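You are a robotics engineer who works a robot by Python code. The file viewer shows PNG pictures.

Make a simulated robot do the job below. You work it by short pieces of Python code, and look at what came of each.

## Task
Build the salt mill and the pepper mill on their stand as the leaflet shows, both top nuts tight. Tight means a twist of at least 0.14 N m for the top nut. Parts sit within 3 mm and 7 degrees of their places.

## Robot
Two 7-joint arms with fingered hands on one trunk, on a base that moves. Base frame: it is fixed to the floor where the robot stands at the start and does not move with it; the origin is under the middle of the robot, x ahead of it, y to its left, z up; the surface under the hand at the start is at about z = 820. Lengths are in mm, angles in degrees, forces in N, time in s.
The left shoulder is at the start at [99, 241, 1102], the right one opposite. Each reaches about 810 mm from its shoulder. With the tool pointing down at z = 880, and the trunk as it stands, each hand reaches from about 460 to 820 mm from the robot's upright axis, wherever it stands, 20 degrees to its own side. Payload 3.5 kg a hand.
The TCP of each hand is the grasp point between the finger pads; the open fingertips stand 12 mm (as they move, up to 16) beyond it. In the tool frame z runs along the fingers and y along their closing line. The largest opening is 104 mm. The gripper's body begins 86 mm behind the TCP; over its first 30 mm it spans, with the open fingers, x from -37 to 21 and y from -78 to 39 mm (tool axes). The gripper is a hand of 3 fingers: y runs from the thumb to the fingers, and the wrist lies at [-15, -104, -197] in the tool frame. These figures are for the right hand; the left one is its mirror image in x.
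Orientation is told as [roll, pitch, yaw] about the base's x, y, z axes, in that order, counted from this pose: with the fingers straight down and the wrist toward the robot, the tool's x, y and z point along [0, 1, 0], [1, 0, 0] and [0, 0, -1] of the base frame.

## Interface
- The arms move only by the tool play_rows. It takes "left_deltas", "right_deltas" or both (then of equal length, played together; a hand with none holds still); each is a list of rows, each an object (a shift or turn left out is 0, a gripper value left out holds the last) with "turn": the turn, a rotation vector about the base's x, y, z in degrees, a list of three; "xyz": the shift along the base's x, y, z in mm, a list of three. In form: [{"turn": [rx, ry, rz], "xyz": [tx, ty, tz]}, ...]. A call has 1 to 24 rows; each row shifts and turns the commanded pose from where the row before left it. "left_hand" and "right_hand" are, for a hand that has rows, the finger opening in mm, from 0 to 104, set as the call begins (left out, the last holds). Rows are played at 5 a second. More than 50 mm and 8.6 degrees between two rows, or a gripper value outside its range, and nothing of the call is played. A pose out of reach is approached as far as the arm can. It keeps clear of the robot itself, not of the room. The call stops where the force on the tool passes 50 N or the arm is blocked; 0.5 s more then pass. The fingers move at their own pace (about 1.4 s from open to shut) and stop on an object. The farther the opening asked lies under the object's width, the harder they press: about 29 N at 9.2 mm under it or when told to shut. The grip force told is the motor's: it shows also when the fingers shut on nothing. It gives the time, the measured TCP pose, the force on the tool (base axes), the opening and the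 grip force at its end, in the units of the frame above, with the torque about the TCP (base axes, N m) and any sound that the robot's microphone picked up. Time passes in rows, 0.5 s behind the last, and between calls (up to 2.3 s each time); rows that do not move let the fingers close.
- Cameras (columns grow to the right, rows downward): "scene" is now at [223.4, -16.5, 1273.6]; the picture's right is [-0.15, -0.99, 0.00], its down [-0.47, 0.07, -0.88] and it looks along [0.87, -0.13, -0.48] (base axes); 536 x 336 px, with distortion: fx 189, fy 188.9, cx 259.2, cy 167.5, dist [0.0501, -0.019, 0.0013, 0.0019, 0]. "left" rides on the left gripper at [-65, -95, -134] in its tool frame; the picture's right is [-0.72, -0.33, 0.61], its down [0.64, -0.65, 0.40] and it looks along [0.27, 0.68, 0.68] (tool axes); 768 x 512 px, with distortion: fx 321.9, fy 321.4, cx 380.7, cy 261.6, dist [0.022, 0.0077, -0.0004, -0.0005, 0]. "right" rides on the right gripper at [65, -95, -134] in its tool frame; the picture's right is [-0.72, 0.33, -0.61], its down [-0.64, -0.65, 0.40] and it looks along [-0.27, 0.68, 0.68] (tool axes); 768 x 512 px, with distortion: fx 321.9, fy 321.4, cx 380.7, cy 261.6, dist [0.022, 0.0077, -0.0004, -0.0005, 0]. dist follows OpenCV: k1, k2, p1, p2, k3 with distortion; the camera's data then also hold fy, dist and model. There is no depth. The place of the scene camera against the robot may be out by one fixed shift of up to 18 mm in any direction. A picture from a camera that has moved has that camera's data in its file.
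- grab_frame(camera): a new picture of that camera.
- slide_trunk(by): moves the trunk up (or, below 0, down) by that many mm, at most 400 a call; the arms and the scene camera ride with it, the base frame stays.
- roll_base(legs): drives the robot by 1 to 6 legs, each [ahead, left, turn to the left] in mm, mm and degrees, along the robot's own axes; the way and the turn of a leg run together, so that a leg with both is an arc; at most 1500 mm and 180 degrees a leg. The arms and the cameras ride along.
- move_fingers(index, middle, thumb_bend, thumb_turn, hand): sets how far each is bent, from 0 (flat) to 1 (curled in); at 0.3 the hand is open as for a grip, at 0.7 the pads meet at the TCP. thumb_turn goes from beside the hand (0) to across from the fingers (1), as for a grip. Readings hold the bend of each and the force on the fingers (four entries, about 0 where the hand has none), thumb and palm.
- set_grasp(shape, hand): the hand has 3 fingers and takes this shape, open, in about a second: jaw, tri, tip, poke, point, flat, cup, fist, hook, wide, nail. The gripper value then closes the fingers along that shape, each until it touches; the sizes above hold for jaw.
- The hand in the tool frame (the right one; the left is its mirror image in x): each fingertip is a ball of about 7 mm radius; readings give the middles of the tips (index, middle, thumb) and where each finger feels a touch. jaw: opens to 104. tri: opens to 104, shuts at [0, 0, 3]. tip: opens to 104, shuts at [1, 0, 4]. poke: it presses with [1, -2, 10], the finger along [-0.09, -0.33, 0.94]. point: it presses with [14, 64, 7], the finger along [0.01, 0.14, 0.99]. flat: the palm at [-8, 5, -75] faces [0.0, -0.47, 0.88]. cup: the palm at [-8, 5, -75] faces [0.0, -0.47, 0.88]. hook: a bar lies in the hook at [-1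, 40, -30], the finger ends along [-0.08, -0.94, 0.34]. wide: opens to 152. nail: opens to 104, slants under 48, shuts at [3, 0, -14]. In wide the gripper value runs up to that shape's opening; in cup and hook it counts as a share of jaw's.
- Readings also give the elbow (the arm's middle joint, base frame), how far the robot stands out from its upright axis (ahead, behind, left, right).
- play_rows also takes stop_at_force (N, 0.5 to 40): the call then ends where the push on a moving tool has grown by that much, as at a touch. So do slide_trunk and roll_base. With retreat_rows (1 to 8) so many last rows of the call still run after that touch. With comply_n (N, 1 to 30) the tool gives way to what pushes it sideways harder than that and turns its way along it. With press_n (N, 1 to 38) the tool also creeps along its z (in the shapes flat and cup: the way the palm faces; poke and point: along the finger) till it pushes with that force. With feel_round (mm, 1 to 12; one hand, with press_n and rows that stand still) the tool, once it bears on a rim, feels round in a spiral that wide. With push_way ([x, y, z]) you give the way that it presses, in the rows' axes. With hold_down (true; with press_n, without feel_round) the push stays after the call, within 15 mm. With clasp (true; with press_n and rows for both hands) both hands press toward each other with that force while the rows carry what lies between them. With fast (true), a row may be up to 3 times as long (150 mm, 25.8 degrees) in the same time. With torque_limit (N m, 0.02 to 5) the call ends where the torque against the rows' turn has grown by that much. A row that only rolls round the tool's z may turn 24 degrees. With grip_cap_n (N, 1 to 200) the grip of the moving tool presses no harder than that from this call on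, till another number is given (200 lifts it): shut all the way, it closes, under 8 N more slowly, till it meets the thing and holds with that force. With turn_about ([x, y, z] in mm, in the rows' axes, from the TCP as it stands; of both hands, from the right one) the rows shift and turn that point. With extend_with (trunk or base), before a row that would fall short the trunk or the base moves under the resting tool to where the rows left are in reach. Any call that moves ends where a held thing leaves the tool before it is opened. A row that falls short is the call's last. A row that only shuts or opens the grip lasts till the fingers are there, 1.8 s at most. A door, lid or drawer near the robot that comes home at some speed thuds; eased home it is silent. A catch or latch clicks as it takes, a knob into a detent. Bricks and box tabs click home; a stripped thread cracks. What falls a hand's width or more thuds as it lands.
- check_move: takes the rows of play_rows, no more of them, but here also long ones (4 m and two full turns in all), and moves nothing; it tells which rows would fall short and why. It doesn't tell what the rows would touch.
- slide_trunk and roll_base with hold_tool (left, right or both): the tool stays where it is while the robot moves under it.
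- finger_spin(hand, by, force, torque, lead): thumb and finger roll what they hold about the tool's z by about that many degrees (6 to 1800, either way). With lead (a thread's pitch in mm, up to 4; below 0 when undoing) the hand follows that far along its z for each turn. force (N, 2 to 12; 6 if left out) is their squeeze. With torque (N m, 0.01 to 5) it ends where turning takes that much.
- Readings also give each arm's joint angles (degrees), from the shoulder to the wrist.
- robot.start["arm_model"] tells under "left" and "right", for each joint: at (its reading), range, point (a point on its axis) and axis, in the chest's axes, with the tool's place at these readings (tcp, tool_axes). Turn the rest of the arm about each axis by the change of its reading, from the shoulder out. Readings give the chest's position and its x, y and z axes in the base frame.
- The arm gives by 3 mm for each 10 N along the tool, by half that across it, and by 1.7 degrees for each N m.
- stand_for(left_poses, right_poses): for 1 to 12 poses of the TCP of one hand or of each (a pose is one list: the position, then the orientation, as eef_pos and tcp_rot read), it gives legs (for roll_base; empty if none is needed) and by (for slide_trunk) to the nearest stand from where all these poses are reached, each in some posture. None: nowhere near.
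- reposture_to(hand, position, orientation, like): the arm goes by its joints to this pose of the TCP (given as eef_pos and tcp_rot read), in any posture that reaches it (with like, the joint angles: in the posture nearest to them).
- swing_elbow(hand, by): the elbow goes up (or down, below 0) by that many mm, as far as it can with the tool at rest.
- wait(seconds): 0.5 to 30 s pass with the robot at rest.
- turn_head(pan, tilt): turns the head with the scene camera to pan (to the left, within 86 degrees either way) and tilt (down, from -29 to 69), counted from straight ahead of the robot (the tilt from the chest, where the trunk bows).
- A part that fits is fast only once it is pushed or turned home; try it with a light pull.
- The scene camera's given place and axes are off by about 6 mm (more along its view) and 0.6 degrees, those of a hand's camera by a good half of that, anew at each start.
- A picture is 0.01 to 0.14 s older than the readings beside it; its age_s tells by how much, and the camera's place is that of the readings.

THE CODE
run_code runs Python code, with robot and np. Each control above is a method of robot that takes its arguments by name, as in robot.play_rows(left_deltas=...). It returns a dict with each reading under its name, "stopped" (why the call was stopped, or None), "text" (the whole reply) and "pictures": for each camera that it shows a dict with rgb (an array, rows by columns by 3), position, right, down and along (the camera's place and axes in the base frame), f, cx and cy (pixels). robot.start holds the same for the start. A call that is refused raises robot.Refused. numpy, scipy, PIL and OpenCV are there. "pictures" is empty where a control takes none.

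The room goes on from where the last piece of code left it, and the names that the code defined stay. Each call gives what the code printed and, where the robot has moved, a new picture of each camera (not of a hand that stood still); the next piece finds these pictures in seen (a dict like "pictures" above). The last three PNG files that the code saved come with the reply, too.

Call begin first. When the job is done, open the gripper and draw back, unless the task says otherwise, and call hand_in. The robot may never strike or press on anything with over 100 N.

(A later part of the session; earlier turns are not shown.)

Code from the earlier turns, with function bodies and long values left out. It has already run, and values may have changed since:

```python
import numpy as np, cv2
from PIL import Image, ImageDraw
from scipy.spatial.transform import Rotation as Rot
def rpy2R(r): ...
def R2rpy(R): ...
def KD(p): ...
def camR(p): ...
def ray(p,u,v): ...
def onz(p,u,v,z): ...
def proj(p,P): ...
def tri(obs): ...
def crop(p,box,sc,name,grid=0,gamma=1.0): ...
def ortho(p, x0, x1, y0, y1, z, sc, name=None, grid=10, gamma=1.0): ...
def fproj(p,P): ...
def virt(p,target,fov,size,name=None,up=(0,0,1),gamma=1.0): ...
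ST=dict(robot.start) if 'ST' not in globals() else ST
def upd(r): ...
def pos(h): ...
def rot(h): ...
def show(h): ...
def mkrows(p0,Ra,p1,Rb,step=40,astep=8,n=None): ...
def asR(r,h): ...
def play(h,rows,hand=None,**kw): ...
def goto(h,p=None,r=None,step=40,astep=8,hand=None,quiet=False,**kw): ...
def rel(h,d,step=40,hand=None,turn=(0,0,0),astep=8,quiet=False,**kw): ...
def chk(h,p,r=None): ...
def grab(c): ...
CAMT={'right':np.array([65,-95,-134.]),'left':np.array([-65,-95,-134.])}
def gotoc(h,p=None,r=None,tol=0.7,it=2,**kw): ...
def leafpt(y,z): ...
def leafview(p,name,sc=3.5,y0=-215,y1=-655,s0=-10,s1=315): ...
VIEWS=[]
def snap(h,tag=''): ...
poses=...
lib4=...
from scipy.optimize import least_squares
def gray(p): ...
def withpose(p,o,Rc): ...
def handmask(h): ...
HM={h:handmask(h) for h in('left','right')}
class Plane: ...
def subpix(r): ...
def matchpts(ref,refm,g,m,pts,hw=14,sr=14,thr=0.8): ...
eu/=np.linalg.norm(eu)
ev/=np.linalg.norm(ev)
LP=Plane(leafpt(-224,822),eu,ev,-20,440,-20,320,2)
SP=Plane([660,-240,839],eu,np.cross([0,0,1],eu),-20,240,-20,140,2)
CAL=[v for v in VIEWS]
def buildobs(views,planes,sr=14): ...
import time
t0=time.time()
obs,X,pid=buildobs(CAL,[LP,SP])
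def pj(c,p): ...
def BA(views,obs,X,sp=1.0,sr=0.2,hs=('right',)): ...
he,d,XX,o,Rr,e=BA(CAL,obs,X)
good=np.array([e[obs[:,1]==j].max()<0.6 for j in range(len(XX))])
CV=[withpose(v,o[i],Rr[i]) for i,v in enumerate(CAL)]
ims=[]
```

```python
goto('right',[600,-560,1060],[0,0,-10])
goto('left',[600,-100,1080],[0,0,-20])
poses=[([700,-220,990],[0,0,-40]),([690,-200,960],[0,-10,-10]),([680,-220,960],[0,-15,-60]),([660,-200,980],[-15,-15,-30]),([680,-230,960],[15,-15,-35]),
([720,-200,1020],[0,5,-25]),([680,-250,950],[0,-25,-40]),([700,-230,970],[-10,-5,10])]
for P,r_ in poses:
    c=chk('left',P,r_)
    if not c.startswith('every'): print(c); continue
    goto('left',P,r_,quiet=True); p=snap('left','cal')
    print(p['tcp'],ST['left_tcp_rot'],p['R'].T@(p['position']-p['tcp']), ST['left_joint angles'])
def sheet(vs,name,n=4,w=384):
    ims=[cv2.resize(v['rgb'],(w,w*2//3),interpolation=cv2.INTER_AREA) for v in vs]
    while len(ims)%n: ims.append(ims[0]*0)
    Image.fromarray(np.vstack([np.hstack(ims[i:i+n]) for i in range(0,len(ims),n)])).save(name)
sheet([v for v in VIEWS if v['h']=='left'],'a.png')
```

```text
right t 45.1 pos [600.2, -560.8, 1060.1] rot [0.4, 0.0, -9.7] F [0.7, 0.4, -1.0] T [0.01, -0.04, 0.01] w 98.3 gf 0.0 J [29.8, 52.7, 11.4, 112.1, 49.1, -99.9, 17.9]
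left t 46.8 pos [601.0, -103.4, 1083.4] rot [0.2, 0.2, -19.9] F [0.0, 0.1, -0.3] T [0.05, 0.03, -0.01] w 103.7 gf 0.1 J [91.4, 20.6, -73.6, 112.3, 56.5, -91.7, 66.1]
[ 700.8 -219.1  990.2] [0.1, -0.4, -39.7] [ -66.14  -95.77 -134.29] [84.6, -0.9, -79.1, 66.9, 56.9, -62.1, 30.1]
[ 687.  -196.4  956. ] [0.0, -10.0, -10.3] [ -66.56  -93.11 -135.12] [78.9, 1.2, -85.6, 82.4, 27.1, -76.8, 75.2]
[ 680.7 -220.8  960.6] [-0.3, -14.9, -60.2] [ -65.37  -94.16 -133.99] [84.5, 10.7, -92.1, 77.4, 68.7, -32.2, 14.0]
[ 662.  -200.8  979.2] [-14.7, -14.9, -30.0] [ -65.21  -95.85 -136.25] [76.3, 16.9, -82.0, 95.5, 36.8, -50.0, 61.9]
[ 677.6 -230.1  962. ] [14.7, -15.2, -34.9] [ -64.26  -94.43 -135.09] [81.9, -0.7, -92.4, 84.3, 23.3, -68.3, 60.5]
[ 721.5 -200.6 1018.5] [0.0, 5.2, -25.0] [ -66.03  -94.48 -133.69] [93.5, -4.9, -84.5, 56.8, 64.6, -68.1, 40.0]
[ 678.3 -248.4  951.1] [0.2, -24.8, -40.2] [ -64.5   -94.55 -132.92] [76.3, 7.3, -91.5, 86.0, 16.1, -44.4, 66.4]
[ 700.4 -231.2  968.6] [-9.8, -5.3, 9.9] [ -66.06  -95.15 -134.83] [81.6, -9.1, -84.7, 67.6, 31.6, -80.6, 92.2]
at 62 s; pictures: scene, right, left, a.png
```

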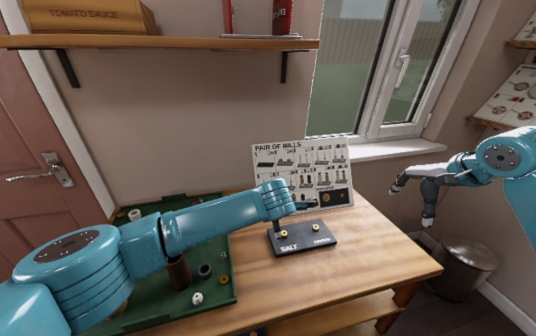

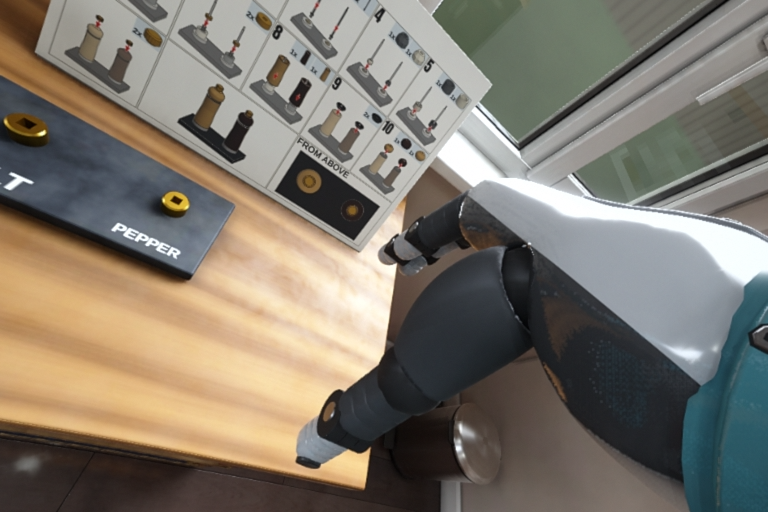

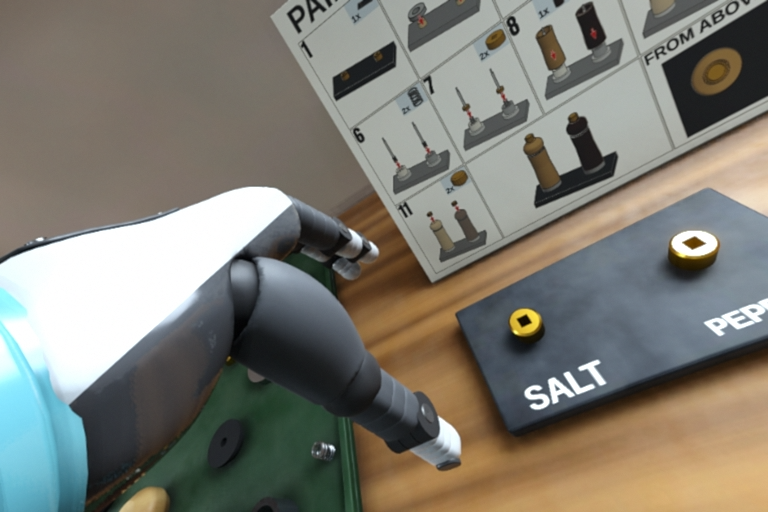

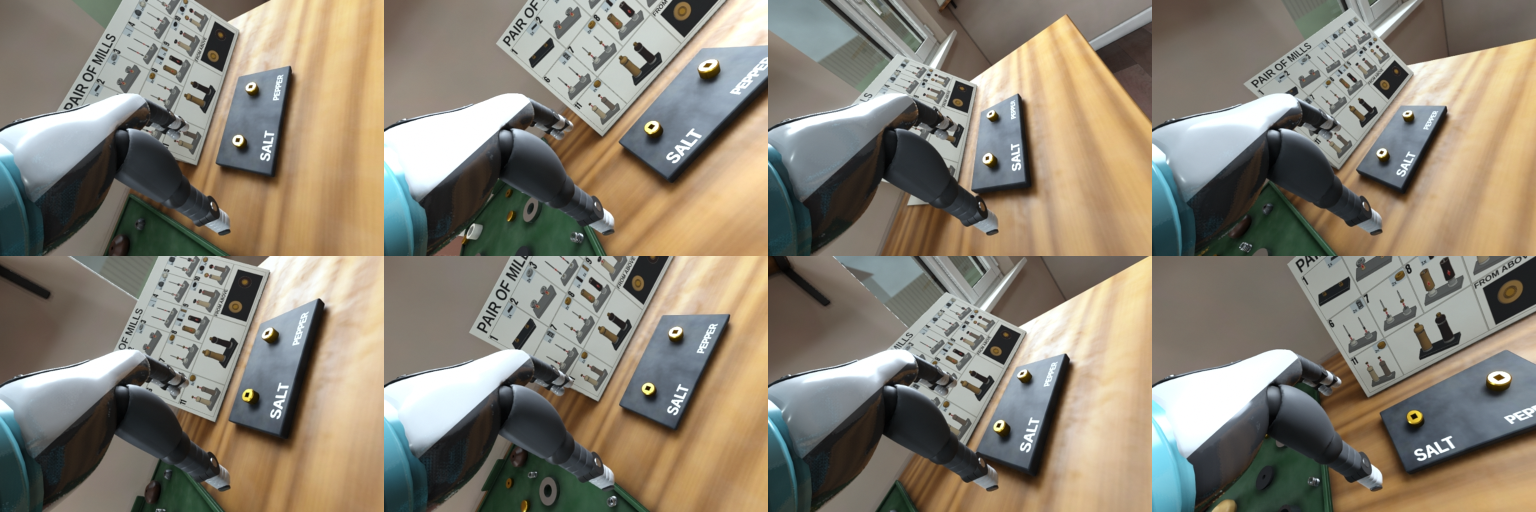

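```python
snap('right','cal')
def nomR(h):
    M=np.array([[-0.72,0.33,-0.61],[-0.64,-0.65,0.40],[-0.27,0.68,0.68]]).T if h=='right' else np.array([[-0.72,-0.33,0.61],[0.64,-0.65,0.40],[0.27,0.68,0.68]]).T
    u,_,vt=np.linalg.svd(M); return u@vt
NOMR={h:Rot.from_matrix([v['R'].T@camR(v) for v in VIEWS if v['h']==h]).mean().as_matrix() for h in('left','right')}
print(NOMR['right'].round(4).tolist(),NOMR['left'].round(4).tolist())
def fused(v):
    h=v['h']; Rc=Rot.from_matrix([camR(v),v['R']@NOMR[h]]).mean(weights=[0.6,0.4]).as_matrix()
    Rt=Rc@NOMR[h].T
    return withpose(v,0.5*(v['position']+v['tcp']+Rt@CAMT[h]),Rc)
CAL=[fused(v) for v in VIEWS]
nl=np.array([-0.865,-0.0386,0.5002]);nl/=np.linalg.norm(nl); m0=np.array([928.12,-376.22,978.03])
eu=np.cross([0,0,1],nl);eu/=np.linalg.norm(eu); ev=np.cross(nl,eu); o0=leafpt(-224,822); o0=o0-nl*((o0-m0)@nl)
print(eu,ev,o0)
LP=Plane(o0,eu,ev,-20,440,-20,320,2); SP=Plane([660,-240,841.1],eu,np.cross([0,0,1],eu),-20,240,-20,140,2)
obs,X,pid=buildobs(CAL,[LP,SP],sr=16)
he,d,XX,o,Rr,e=BA(CAL,obs,X,sp=0.5,sr=0.06,hs=('right','left'))
CV=[withpose(v,o[i],Rr[i]) for i,v in enumerate(CAL)]
obs,X,pid=buildobs(CV,[LP,SP],sr=4)
he,d,XX,o,Rr,e=BA(CAL,obs,X,sp=0.5,sr=0.06,hs=('right','left'))
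CV=[withpose(v,o[i],Rr[i]) for i,v in enumerate(CAL)]
print('he',he,'\n',d.std(0),'\nmed',np.median(e),(e>1).mean(),len(obs)); print(d[11:])
good=np.array([e[obs[:,1]==j].max()<0.6 for j in range(len(XX))]);PF=[]
for k in (0,1):
    A=XX[(pid==k)&good]; m=A.mean(0); u,sv,vt=np.linalg.svd(A-m,full_matrices=False); PF.append((m,vt[2]));print(k,len(A),m,vt[2].round(4).tolist(),np.std((A-m)@vt[2]))
```

```text
[[-0.7193, -0.6408, -0.2683], [0.3265, -0.6528, 0.6835], [-0.6132, 0.4041, 0.6788]] [[-0.7193, 0.6407, 0.2684], [-0.3264, -0.6529, 0.6835], [0.6132, 0.4041, 0.6788]]
[ 0.04 -1.    0.  ] [0.5  0.02 0.87] [ 830.82 -223.96  821.52]
he [[ 1.08  0.71  2.49 -0.01  0.22  0.35]
 [-0.11 -2.37  0.47 -0.32  0.01  0.01]] 
 [0.38 0.3  0.27 0.03 0.03 0.03] 
med 0.07283532804063288 0.029730141789907 6559
[[-0.36 -0.24  0.   -0.02 -0.02 -0.01]
 [ 0.32  0.05  0.01  0.01 -0.   -0.  ]
 [ 0.45 -0.1   0.18  0.04 -0.04 -0.01]
 [-0.33 -0.19  0.26  0.02  0.08 -0.02]
 [ 0.06 -0.05  0.16  0.01 -0.02 -0.01]
 [-0.42  0.67 -0.01  0.05 -0.02  0.01]
 [ 0.01 -0.36  0.06 -0.03 -0.01  0.01]
 [-0.06  0.12 -0.25 -0.05 -0.01  0.06]
 [ 0.16 -0.13  0.48  0.06 -0.06  0.01]]
0 496 [ 918.27 -445.66  956.55] [-0.8653, -0.0369, 0.4999] 0.6100838886947751
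1 49 [ 689.09 -350.73  840.76] [-0.0177, -0.0001, 0.9998] 0.1791424302572111
at 63 s; pictures: scene
```

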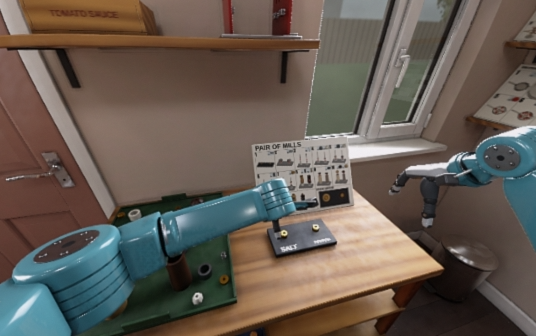

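```python
def planefit(A):
    w=np.ones(len(A),bool)
    for th in (1.5,0.8,0.4,0.3):
        m=A[w].mean(0); nn=np.linalg.svd(A[w]-m,full_matrices=False)[2][2]; w=np.abs((A-m)@nn)<th
    return m,nn,w.sum(),np.std(((A-m)@nn)[w])
m0,nl,a_,b_=planefit(XX[(pid==0)&good]); print(m0,nl.round(4).tolist(),a_,b_)
m1,n1,a_,b_=planefit(XX[(pid==1)&good]); print(m1,n1.round(4).tolist(),a_,b_)
if nl[2]<0: nl=-nl
eu=np.cross([0,0,1],nl);eu/=np.linalg.norm(eu); ev=np.cross(nl,eu); o0=o0-nl*((o0-m0)@nl)
LP=Plane(o0,eu,ev,-20,440,-20,320,2); SP=Plane([660,-240,np.median(XX[(pid==1)&good][:,2])],eu,np.cross([0,0,1],eu),-20,240,-20,140,2)
HE={'right':he[0],'left':he[1]}
for k,pl in enumerate((LP,SP)):
    RS=[pl.rect(v) for v in CV]; G=[];Wt=[]
    for g,m,res in RS:
        m=cv2.erode(m,np.ones((5,5),np.uint8)); 
        if (m>0).sum()<1000: continue
        g=g/np.percentile(g[m>0],85 if k==0 else 50)*(180 if k==0 else 70); G.append(g); Wt.append(cv2.GaussianBlur((cv2.erode(m,np.ones((15,15),np.uint8))>0).astype(np.float32),(0,0),4)*(m>0)*np.minimum(res,2)**4)
    G=np.array(G);Wt=np.array(Wt); pl.ref=((G*Wt).sum(0)/(Wt.sum(0)+1e-6)).astype(np.float32); pl.refm=((Wt.sum(0)>1e-2)*255).astype(np.uint8)
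    mm=cv2.erode(pl.refm,np.ones((31,31),np.uint8)); b=56; mm[:b]=0;mm[-b:]=0;mm[:,:b]=0;mm[:,-b:]=0
    if k==1: mm[:190]=0; mm[252:]=0; mm[:,440:]=0
    pl.pts=cv2.goodFeaturesToTrack(pl.ref,400,0.02,16 if k==0 else 9,mask=mm,blockSize=7)[:,0].astype(int)
im=np.zeros((LP.H+SP.H,LP.W,3),np.uint8); im[:LP.H]=LP.ref.clip(0,255)[...,None]; im[LP.H:,:SP.W]=SP.ref.clip(0,255)[...,None]
for c,r in LP.pts: cv2.circle(im,(int(c),int(r)),1,(255,0,0),-1)
for c,r in SP.pts: cv2.circle(im,(int(c),int(r)+LP.H),1,(255,0,0),-1)
Image.fromarray(im).save('a.png')
lib5 = r'''
TW=[np.eye(3),np.zeros(3)]   # W = TW[0]@base+TW[1]
def toW(P): return np.asarray(P,float)@TW[0].T+TW[1]
def toB(P): return (np.asarray(P,float)-TW[1])@TW[0]
HER={h:Rot.from_rotvec(HE[h][3:],degrees=True).as_matrix() for h in HE}
CAMR={h:NOMR[h]@HER[h] for h in HE}; CAMP={h:CAMT[h]+NOMR[h]@HE[h][:3] for h in HE}
def calib(v):
    q=fused(v); Rc=camR(q); h=v['h']
    return withpose(v,q['position']+Rc@HE[h][:3],Rc@HER[h])
def tcp_of(q):
    h=q['h']; Rt=camR(q)@CAMR[h].T; return q['position']-Rt@CAMP[h],Rt
def inW(v):
    q=calib(v); return withpose(q,toW(q['position']),TW[0]@camR(q))
def localize(v,setT=False,verbose=True,planes=None,sp=1.0,sr=0.1,srs=(24,4)):
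    q0=inW(v); q=q0; o0=q0['position']; Rc0=camR(q0); z=np.zeros(6)
    for it,s in enumerate(srs):
        Pw=[];uv=[]
        for pl in (planes or (LP,SP)):
            g,m,res=pl.rect(q); m=m.copy(); m[res<0.45]=0
            ms=matchpts(pl.ref,pl.refm,g,m,pl.pts,sr=s,thr=0.82)
            if not ms: continue
            ii=list(ms); a=np.array([ms[i] for i in ii])
            Pw.append(pl.P(pl.pts[ii,0],pl.pts[ii,1])); uv.append(fproj(q,pl.P(a[:,0],a[:,1])))
        if not Pw or sum(len(a) for a in Pw)<8:
            if verbose: print('localize: too few'); 
            q0['ok']=False; return q0
        Pw=np.vstack(Pw);uv=np.vstack(uv)
        def f(z,c=1.0):
            Rc=Rot.from_rotvec(z[3:],degrees=True).as_matrix()@Rc0
            e=(pj((Pw-o0-z[:3])@Rc,q)-uv)/0.3
            e=e*np.sqrt(np.log1p((e**2).sum(1,keepdims=True)/c**2+1e-12)*c**2/((e**2).sum(1,keepdims=True)+1e-12*c**2))
            return np.r_[e.ravel(),z[:3]/sp,z[3:5]/0.08,z[5]/sr]
        for c in ((8,2,1) if it==0 else (1,)): z=least_squares(f,z,args=(c,)).x
        q=withpose(q0,o0+z[:3],Rot.from_rotvec(z[3:],degrees=True).as_matrix()@Rc0)
    e=np.linalg.norm(fproj(q,Pw)-uv,axis=1); q['ok']=True; q['dz']=z
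    if verbose: print('loc',v['h'],'n',len(e),'med %.2f'%np.median(e),'d',z)
    if setT:
        b=calib(v); dR=camR(q)@camR(b).T; yaw=np.arctan2(dR[1,0]-dR[0,1],dR[0,0]+dR[1,1])
        TW[0]=Rot.from_rotvec([0,0,yaw]).as_matrix(); TW[1]=tcp_of(q)[0]-TW[0]@tcp_of(b)[0]
    return q
'''
open('lib5.py','w').write(lib5); exec(lib5)
t0=time.time()
for i in (1,4,12,15):
    q=localize(VIEWS[i]); print(q['position']-CV[i]['position'])
print(time.time()-t0,CAMP)
```

```text
[ 921.17 -436.34  962.29] [0.8652, 0.0362, -0.5002] 439 0.10217991880448678
[ 689.45 -352.77  840.79] [-0.0049, 0.0002, 1.0] 48 0.03010653490498106
loc right n 138 med 0.04 d [0.77 0.34 0.17 0.04 0.   0.05]
[0.01 0.01 0.  ]
loc right n 132 med 0.04 d [-0.61  0.34 -0.54 -0.01 -0.01  0.02]
[-0.    0.02  0.01]
loc left n 166 med 0.06 d [ 0.33  0.02  0.07  0.01  0.01 -0.  ]
[ 0.01 -0.03  0.06]
loc left n 222 med 0.07 d [ 0.05 -0.03  0.2   0.01 -0.01 -0.01]
[-0.    0.01  0.04]
2.043947219848633 {'right': array([  63.1 ,  -93.41, -132.68]), 'left': array([ -66.31,  -93.1 , -134.71])}
at 63 s; pictures: a.png
```

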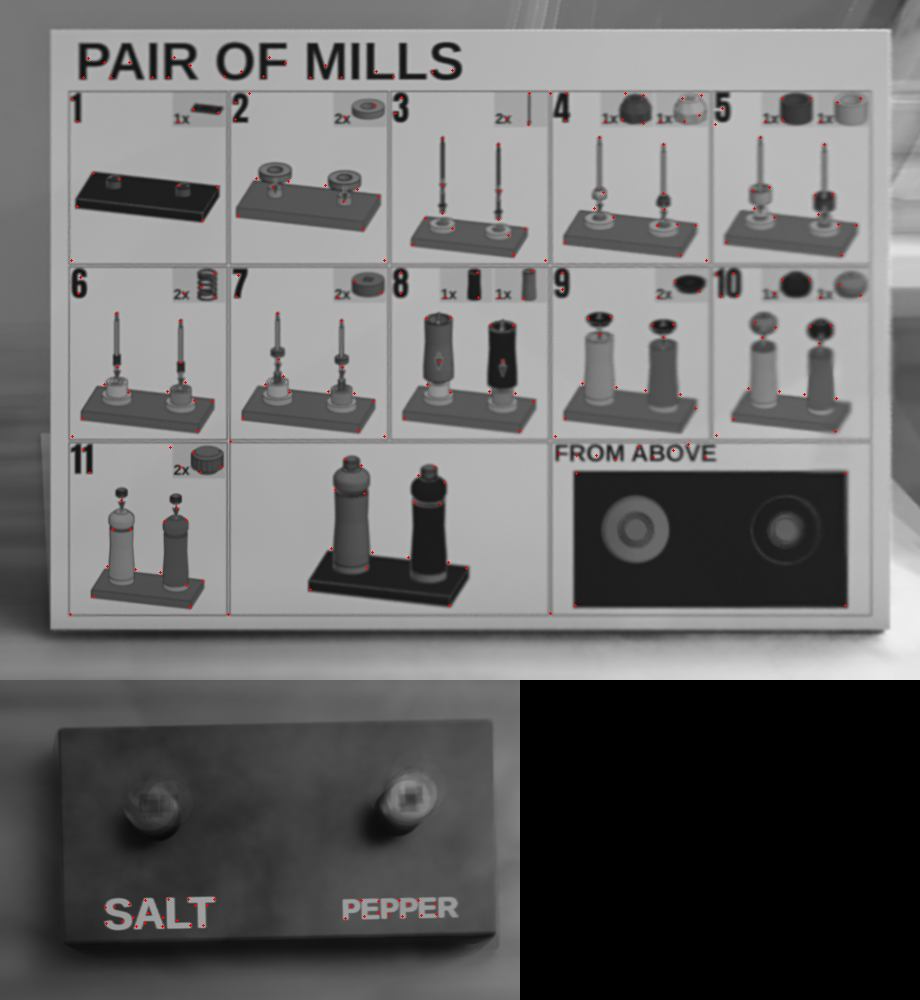

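```python
lib6 = r'''
from scipy.ndimage import map_coordinates
def samp(p,P,ch=None):
    uv=fproj(p,P.reshape(-1,3)); g=gray(p) if ch is None else p['rgb'][...,ch].astype(np.float32)
    return map_coordinates(g,[uv[:,1],uv[:,0]],order=3 if False else 1,mode='nearest').reshape(P.shape[:-1])
def sqpts(c,a,yaw,n=7,frac=0.65,R=np.eye(3)):
    t=np.linspace(-frac,frac,n)*a/2;P=[];N=[]
    for k in range(4):
        th=np.radians(yaw+90*k); nn=R@np.array([np.cos(th),np.sin(th),0]);tt=R@np.array([-np.sin(th),np.cos(th),0])
        P.append(c+nn*a/2+t[:,None]*tt);N.append(np.tile(nn,(n,1)))
    return np.vstack(P),np.vstack(N)
def cirpts(c,r,n=48,R=np.eye(3),a0=0,a1=360):
    th=np.radians(np.linspace(a0,a1,n,endpoint=False));N=np.c_[np.cos(th),np.sin(th),0*th]@R.T; return c+r*N,N
def edges(p,P,N,rng=2.0,sign=0,ch=None,minc=6):
    s=np.arange(-rng-.5,rng+.55,0.1); I=samp(p,P[:,None]+s[None,:,None]*N[:,None],ch)
    from scipy.ndimage import gaussian_filter1d
    G=gaussian_filter1d(I,3.0,axis=1,order=1,mode='nearest')*10
    G=np.abs(G) if sign==0 else G*sign
    k=G[:,5:-5].argmax(1)+5; i=np.arange(len(P)); a,b,c=G[i,k-1],G[i,k],G[i,k+1]
    off=s[k]+0.1*np.clip(0.5*(a-c)/np.minimum(a-2*b+c,-1e-9),-1,1)
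    ok=(b>minc)&(k>5)&(k<len(s)-6)
    Q=P+off[:,None]*N; return fproj(p,Q),ok,b
def fitshape(views,fn,x0,rngs=(2.5,1.2,0.8),sign=0,prior=None,usemask=True,ch=None,minc=6):
    x=np.array(x0,float); x00=x.copy()
    for rng in rngs:
        D=[]
        for v in views:
            P,N=fn(x,v); uv,ok,b=edges(v,P,N,rng,sign,ch,minc)
            ui=np.clip(uv.round().astype(int),0,[767,511])
            if usemask: ok&=HM[v['h']][ui[:,1],ui[:,0]]>0
            else: ok&=(uv[:,0]>2)&(uv[:,0]<765)&(uv[:,1]>2)&(uv[:,1]<509)
            a=fproj(v,P);T=np.cross(N,np.cross(N,[0,0,1.]) if False else tangentaxis(P,N));
            tt=fproj(v,P+0.1*T)-a; tt/=np.linalg.norm(tt,axis=1,keepdims=True)+1e-12
            D.append((uv,ok,np.c_[-tt[:,1],tt[:,0]]))
        def f(x):
            r=[((fproj(v,fn(x,v)[0])-uv)*nn).sum(1)[ok] for v,(uv,ok,nn) in zip(views,D)]
            if prior is not None: r.append(0.3*(x-x00)/np.array(prior))
            return np.concatenate(r)
        sol=least_squares(f,x,loss='cauchy',f_scale=0.35); x=sol.x
    return x,float(np.median(np.abs(sol.fun))),int(sum(d[1].sum() for d in D))
def tangentaxis(P,N): return np.array([0,0,1.])
def overlay(v,Ps,name=None,half=50,sc=5,gamma=1.0,center=None,col=(255,0,0)):
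    uv=fproj(v,np.vstack(Ps)); c=uv.mean(0) if center is None else fproj(v,np.array([center],float))[0]
    x0,y0=int(c[0]-half),int(c[1]-half)
    im=crop(v,(x0,y0,x0+2*half,y0+2*half),sc,None,gamma=gamma); d=ImageDraw.Draw(im)
    for u,w in uv:
        X=(u+.5-x0)*sc;Y=(w+.5-y0)*sc; d.rectangle([X-.6,Y-.6,X+.6,Y+.6],fill=col)
    if name: im.save(name)
    return im
def tile(ims,name,n=3):
    ims=[np.array(i) for i in ims]; H=max(i.shape[0] for i in ims);W=max(i.shape[1] for i in ims)
    ims=[np.pad(i,((0,H-i.shape[0]+2),(0,W-i.shape[1]+2),(0,0))) for i in ims]
    n=min(n,len(ims))
    while len(ims)%n: ims.append(ims[0]*0)
    Image.fromarray(np.vstack([np.hstack(ims[i:i+n]) for i in range(0,len(ims),n)])).save(name)
'''
open('lib6.py','w').write(lib6); exec(lib6)
SOCK={}
for nme,c in (('salt',[734,-293,857]),('pepper',[740,-413,857])):
    x,r_,k=fitshape(CV,lambda x,v:sqpts(x[:3],x[3],x[4]),c+[8.6,3],rngs=(3,2,1.2,0.8),sign=1); print(nme,x,r_,k); SOCK[nme]=x
print(np.degrees(np.arctan2(*(SOCK['pepper']-SOCK['salt'])[[0,1]]*[1,-1])),np.linalg.norm((SOCK['pepper']-SOCK['salt'])[:2]))
goto('left',[700,-100,1060],[0,0,-10],quiet=True)
TR=[]
for P,r_ in [([760,40,1020],[0,10,0]),([800,150,1040],[0,0,0]),([860,200,1000],[0,-10,10]),([780,300,1080],[0,0,0]),([680,360,1090],[0,5,0])]:
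    c=chk('left',P,r_)
    if not c.startswith('every'): print(c); continue
    goto('left',P,r_); TR.append(calib(snap('left','tray')))
sheet(TR,'a.png',n=2,w=768)
```

```text
salt [ 734.05 -295.53  856.59    8.32    3.71] 0.15568299179740633 513
pepper [ 741.51 -415.21  856.69    8.06    3.9 ] 0.13171099212652865 448
3.569037816299728 119.91393173214047
left t 65.3 pos [756.5, 39.0, 1021.0] rot [0.3, 9.8, 0.4] F [-0.4, 0.3, -0.1] T [0.02, -0.01, 0.02] w 103.7 gf 0.2 J [90.6, 25.1, -78.1, 73.4, 61.7, -79.3, 48.4]
left t 67.0 pos [799.3, 150.3, 1041.3] rot [0.0, 0.5, 0.0] F [0.8, -0.3, 1.0] T [0.01, 0.01, 0.01] w 103.7 gf 0.1 J [90.0, 37.2, -75.6, 72.0, 60.9, -68.2, 36.4]
left t 68.5 pos [860.7, 199.0, 999.2] rot [-0.1, -9.9, 10.0] F [-0.1, -0.5, 0.9] T [0.02, 0.0, 0.02] w 103.7 gf 0.0 J [84.7, 33.7, -76.2, 59.1, 47.3, -53.8, 44.3]
left t 70.5 pos [782.0, 298.6, 1079.3] rot [-0.2, -0.3, -0.2] F [-0.3, 0.1, -0.4] T [-0.01, 0.02, -0.03] w 103.7 gf 0.0 J [91.3, 51.2, -70.5, 66.5, 71.9, -66.7, 14.7]
left t 72.1 pos [680.7, 364.0, 1092.4] rot [0.1, 5.1, -0.1] F [0.4, -0.2, 0.2] T [0.01, 0.0, -0.02] w 103.7 gf 0.0 J [89.6, 69.4, -66.8, 82.9, 78.5, -75.1, 12.4]
at 73 s; pictures: scene, left, a.png
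```

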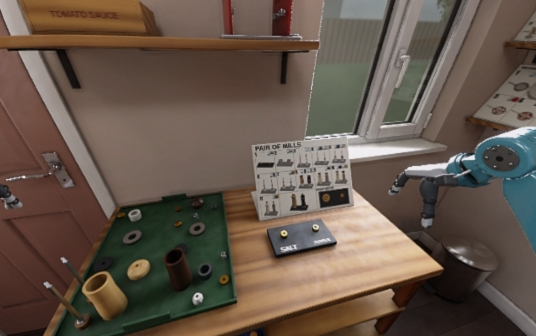

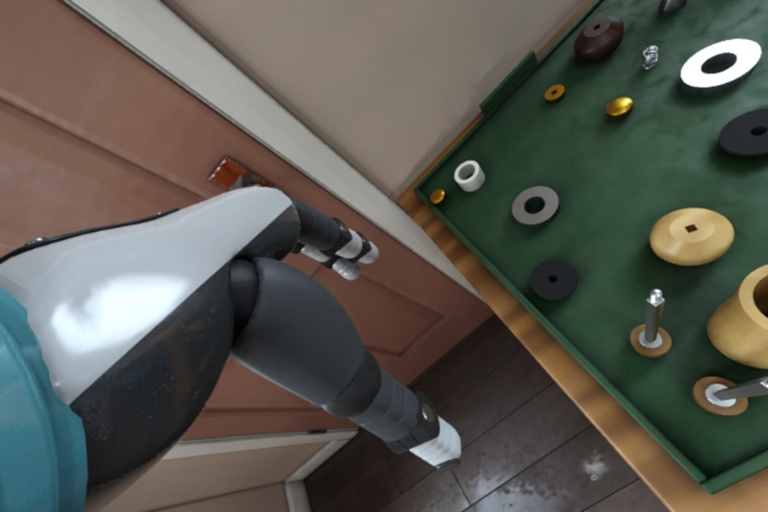

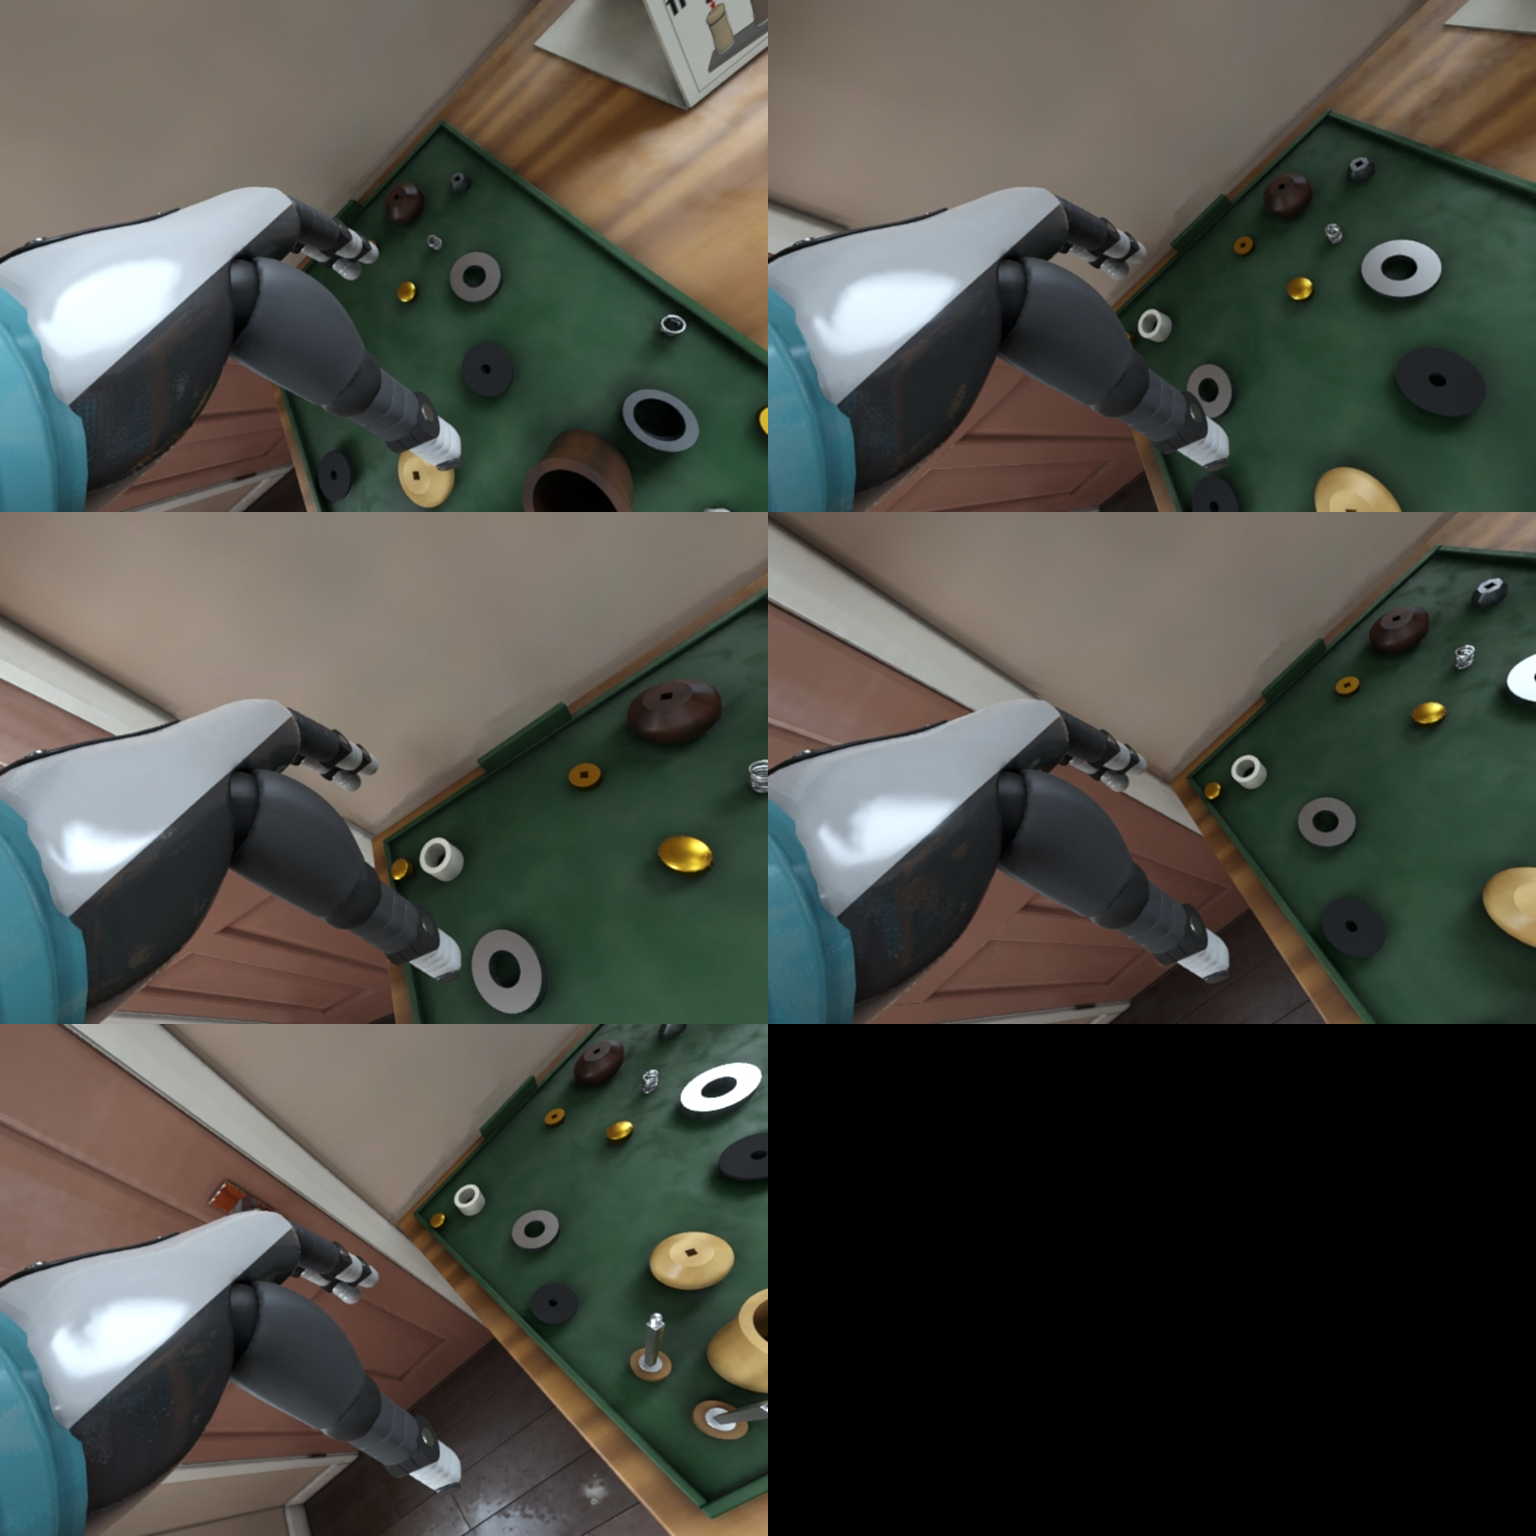

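```python
goto('right',[600,-300,1050],[0,0,0],quiet=True)
for P,r_ in [([620,-160,980],[0,0,15]),([720,-130,980],[0,0,30]),([820,-80,1000],[0,-10,30]),([700,0,1060],[0,5,40]),([640,80,1070],[0,-15,60])]:
    c=chk('right',P,r_)
    if not c.startswith('every'): print(c); continue
    goto('right',P,r_); TR.append(calib(snap('right','tray')))
sheet(TR[5:],'a.png',n=2,w=768)
```

```text
right t 75.9 pos [617.5, -157.9, 979.4] rot [0.0, 0.2, 15.0] F [0.1, 0.2, 1.6] T [0.04, 0.01, 0.01] w 98.3 gf 0.1 J [60.8, 22.9, -58.3, 114.5, 32.4, -95.2, 52.3]
right t 77.5 pos [720.8, -132.1, 978.8] rot [0.0, 0.1, 29.8] F [0.4, 0.4, -0.6] T [-0.01, 0.0, -0.01] w 98.3 gf 0.1 J [68.7, 15.1, -56.7, 83.7, 43.6, -75.8, 24.2]
right t 79.0 pos [822.2, -76.3, 1000.8] rot [0.2, -9.8, 30.1] F [0.0, 0.3, 0.0] T [-0.03, 0.0, 0.05] w 98.3 gf 0.0 J [77.0, -1.2, -54.3, 48.8, 43.0, -55.2, 10.9]
right t 80.8 pos [700.4, -2.3, 1060.6] rot [-0.2, 4.8, 39.9] F [-0.1, 0.6, 0.3] T [0.0, -0.03, 0.01] w 98.3 gf 0.1 J [92.7, -3.7, -74.6, 60.9, 66.3, -72.2, 23.5]
right t 82.6 pos [637.2, 79.3, 1069.3] rot [0.2, -14.9, 60.2] F [-0.3, 0.2, 0.0] T [0.02, -0.01, 0.01] w 98.3 gf 0.1 J [88.1, 1.0, -77.9, 81.4, 61.8, -51.5, 23.0]
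at 83 s; pictures: scene, right, a.png
```

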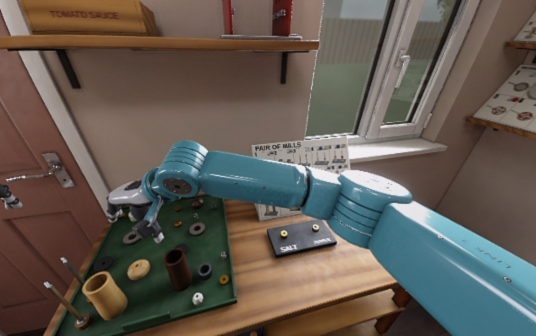

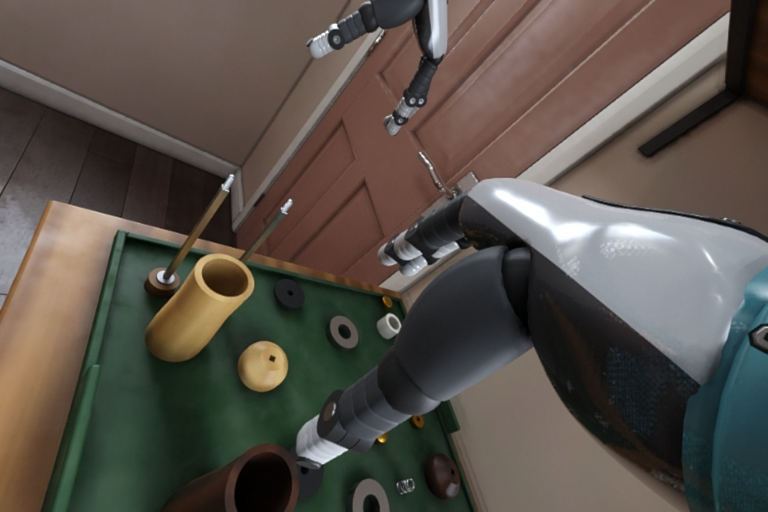

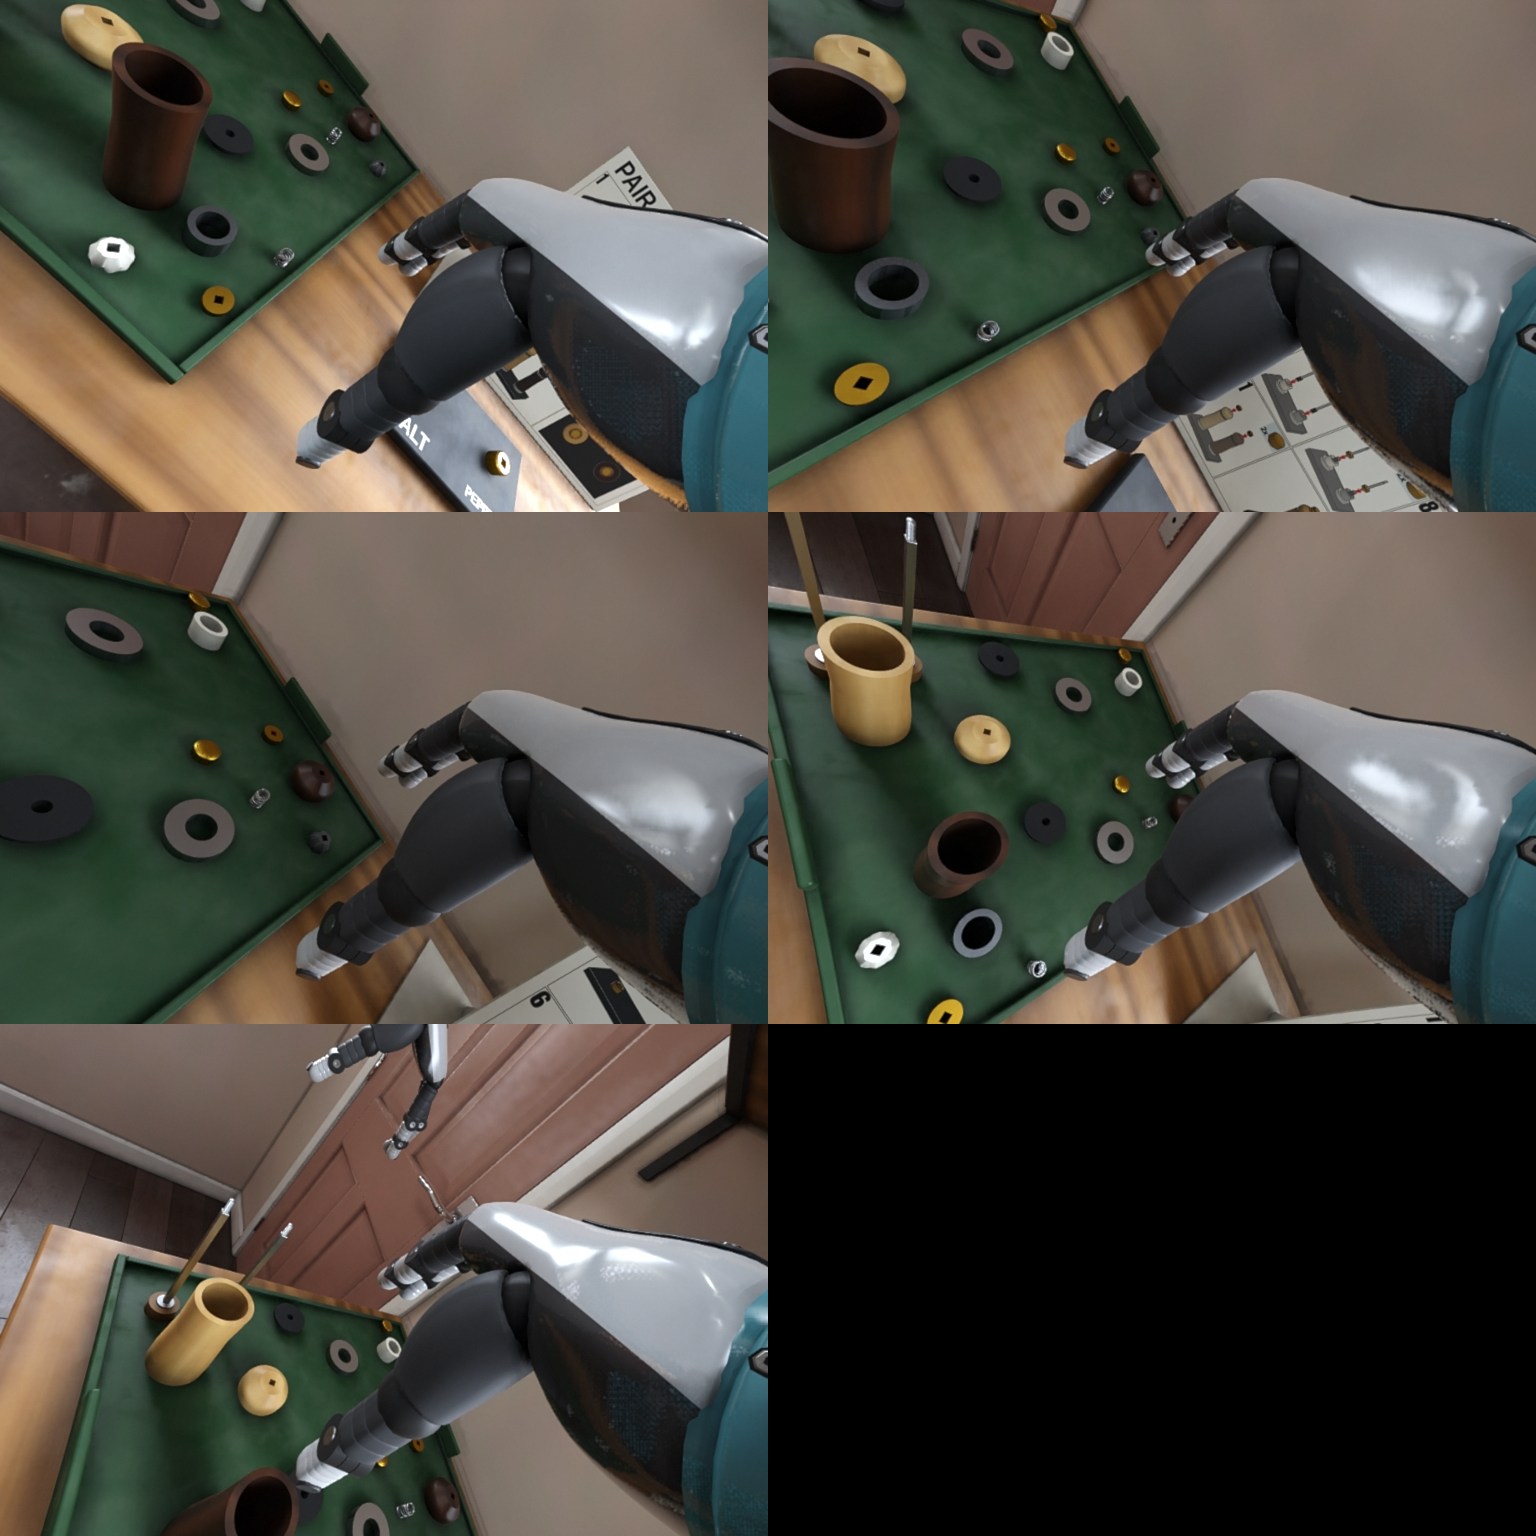

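```python
def sh(i,u,v):  # sheet coordinates -> view
    return (TR[i],u%768,v%512)
O={
'ringA':[sh(0,474,276),sh(1,1399,267),sh(5,309,152),sh(6,1067,209),sh(7,201,826),sh(8,1115,842)],
'ringB':[sh(2,505,968),sh(3,1325,821),sh(4,535,1229),sh(7,106,631),sh(8,1074,694),sh(9,344,1355)],
'coneW':[sh(5,114,247),sh(8,878,949)],
'coneD':[sh(0,457,178),sh(1,1359,163),sh(3,1490,585),sh(7,325,837)],
'grW':[sh(1,1153,324),sh(2,436,857),sh(3,1248,768),sh(6,1061,44),sh(7,209,626),sh(8,1132,679)],
'grD':[sh(0,660,419),sh(5,212,226),sh(6,893,279),sh(8,978,932)],
'washA':[sh(5,218,299),sh(6,863,383),sh(8,946,1017)],
'washB':[sh(1,1243,245),sh(2,584,775),sh(3,1347,685),sh(5,326,87),sh(7,274,733)],
'discA':[sh(0,486,369),sh(1,1437,379),sh(5,230,133),sh(6,974,178),sh(7,42,806),sh(8,1046,821)],
'discB':[sh(0,334,475),sh(3,1351,926),sh(4,553,1303),sh(8,999,658),sh(9,290,1317)],
'headL':[sh(0,416,475),sh(4,691,1252),sh(5,107,20),sh(6,864,52),sh(8,987,732),sh(9,272,1382)],
'headD':[sh(0,396,197),sh(1,1281,185),sh(2,667,695),sh(3,1395,619),sh(7,322,778)],
'nutA':[sh(0,406,291),sh(1,1299,287),sh(2,685,852),sh(3,1428,712),sh(5,292,98),sh(7,207,749),sh(8,1122,783)],
'nutB':[sh(2,399,868),sh(3,1212,790),sh(4,436,1219),sh(7,200,598),sh(8,1126,654)],
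'sprA':[sh(0,674,323),sh(5,287,255),sh(6,991,328),sh(8,1039,968)],
'sprB':[sh(0,433,240),sh(1,1332,230),sh(3,1465,651),sh(7,264,794),sh(6,1109,191)],
'bodyD':[sh(5,162,77),sh(6,822,101),sh(8,969,846)],
'bodyL':[sh(8,866,645),sh(9,224,1300)],
'shaftA':[sh(4,656,1316),sh(8,910,519),sh(9,290,1224)],
'colA':[sh(4,651,1364)],
}
PT={}
for k,ob in O.items():
    if len(ob)>1: X_,r_=tri(ob); PT[k]=X_; print(k,X_,r_)
ims=[]
for k in ('ringA','ringB','discA','discB','grW','grD','bodyD','bodyL'):
    r0={'ring':(12.5,28),'disc':(4.5,25),'grW':(13.5,20),'grD':(13.5,20),'body':(20,26)}[k[:4] if k[:2]!='gr' else k]
    vs=[o_[0] for o_ in O[k]]
    def fn(x,v):
        a,b=cirpts(x[:3],x[3],24),cirpts(x[:3],x[4]); return np.vstack([a[0],b[0]]),np.vstack([a[1],b[1]])
    x,r_,n_=fitshape(vs,fn,list(PT[k])+list(r0),rngs=(3,2,1.2),minc=2); print(k,x,r_,n_); PT[k]=x
    ims.append(overlay(vs[-2],[fn(x,0)[0]],half=60,sc=3,gamma=0.6))
tile(ims,'a.png',4)
```

```text
ringA [825.5    6.32 841.02] [0.15, 0.38, 0.26, 0.57, 1.17, 0.39]
ringB [830.7  222.08 840.86] [0.83, 0.27, 1.8, 0.47, 1.54, 0.58]
coneW [592.01 -16.67 844.63] [0.27, 0.27]
coneD [934.2  -48.74 846.39] [0.42, 0.51, 0.31, 0.97]
grW [936.81 247.29 853.33] [2.16, 2.2, 0.35, 1.92, 1.36, 2.34]
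grD [655.82 -32.68 853.3 ] [0.75, 1.39, 1.88, 0.17]
washA [625.95 -86.1  837.13] [0.63, 0.27, 0.37]
washB [953.27  95.18 836.89] [0.33, 1.21, 0.22, 0.69, 1.55]
discA [744.39  51.84 841.22] [0.73, 0.76, 0.15, 0.64, 0.57, 0.75]
discB [741.   268.95 840.08] [0.6, 0.23, 1.52, 1.02, 0.75]
headL [699.37 157.33 861.59] [0.3, 1.41, 0.85, 1.0, 0.42, 0.6]
headD [969.45  17.87 856.35] [3.13, 1.24, 0.63, 0.48, 2.53]
nutA [862.43  79.95 843.42] [0.52, 0.38, 0.46, 0.09, 0.52, 0.27, 1.16]
nutB [953.04 304.63 844.23] [1.6, 1.06, 1.12, 1.4, 1.85]
sprA [700.18 -86.16 845.73] [0.76, 0.85, 1.2, 0.39]
sprB [890.1   17.78 847.85] [1.14, 0.96, 0.1, 1.42, 0.45]
bodyD [644.95  31.3  941.8 ] [0.48, 0.38, 0.85]
bodyL [611.39 189.92 940.61] [0.36, 0.36]
shaftA [ 642.97  247.35 1002.88] [0.25, 0.82, 0.89]
ringA [826.17   6.44 840.92  12.2   27.04] 0.2251625587078115 385
ringB [830.99 222.33 841.03  12.25  27.11] 0.28820857809218187 382
discA [744.56  52.2  840.57   4.51  24.02] 0.29381840681891497 377
discB [741.08 268.96 840.59   4.49  24.03] 0.3212265244457968 327
grW [940.51 250.8  852.42  12.85  19.38] 0.30402325778463146 351
grD [656.38 -32.71 852.58  13.04  19.04] 0.18046693609725498 279
bodyD [647.21  31.3  941.14  19.61  25.04] 0.20492198316649216 193
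bodyL [613.01 189.69 940.12  19.67  25.29] 0.1183980106973991 144
at 83 s; pictures: a.png
```

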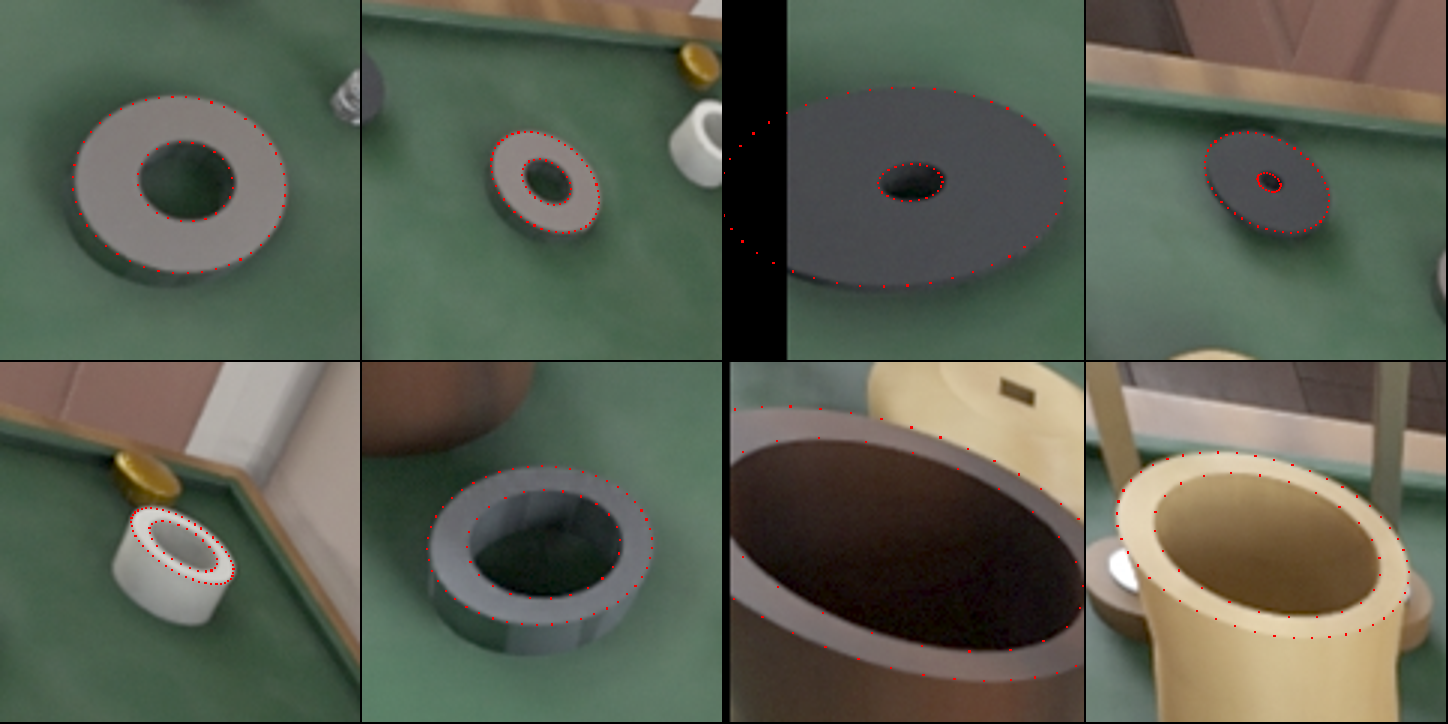

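```python
ims=[]
for k in ('coneW','coneD','washA','washB','headL','headD'):
    vs=[o_[0] for o_ in O[k]]; best=None
    for y0 in (0,22,45,67):
        x,r_,n_=fitshape(vs,lambda x,v:sqpts(x[:3],x[3],x[4]),list(PT[k][:3])+[7,y0],rngs=(2,1.5,1),sign=1,minc=2)
        sc_=np.mean([edges(v,*sqpts(x[:3],x[3],x[4]),rng=0.3,sign=1)[2].mean() for v in vs])
        if best is None or sc_>best[0]: best=(sc_,x,r_,n_)
    print(k,best); PT[k]=best[1]; x=best[1]
    v=min(vs,key=lambda v:np.linalg.norm(v['position']-x[:3]))
    ims.append(overlay(v,[sqpts(x[:3],x[3],x[4])[0]],half=35,sc=6,gamma=0.7))
tile(ims,'a.png',3)
a=virt(TR[8],[645,248,960],28,(500,900),gamma=0.7); b=virt(TR[9],[615,248,920],48,(700,900),gamma=0.7)
tile([a['rgb'],b['rgb']],'b.png')
crop(TR[4],(610,270,768,440),6,'c.png',grid=20)
```

```text
coneW (np.float32(150.66486), array([591.6 , -16.81, 844.8 ,   6.38,  51.65]), 0.07945406392338887, 56)
coneD (np.float32(34.88629), array([934.71, -48.73, 845.34,   6.16,  72.16]), 0.17779939862498398, 111)
washA (np.float32(72.450325), array([626.05, -86.03, 836.63,   6.44,  42.85]), 0.12041397439120166, 76)
washB (np.float32(17.541512), array([952.77,  95.42, 838.17,   6.21,  63.27]), 0.18100983679821905, 134)
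headL (np.float32(56.40753), array([699.44, 157.2 , 861.79,   6.48,  67.39]), 0.2675591248405508, 137)
headD (np.float32(13.389725), array([965.19,  19.65, 861.93,   6.21,  53.75]), 0.21085527963894252, 133)
at 83 s; pictures: a.png, b.png, c.png
```

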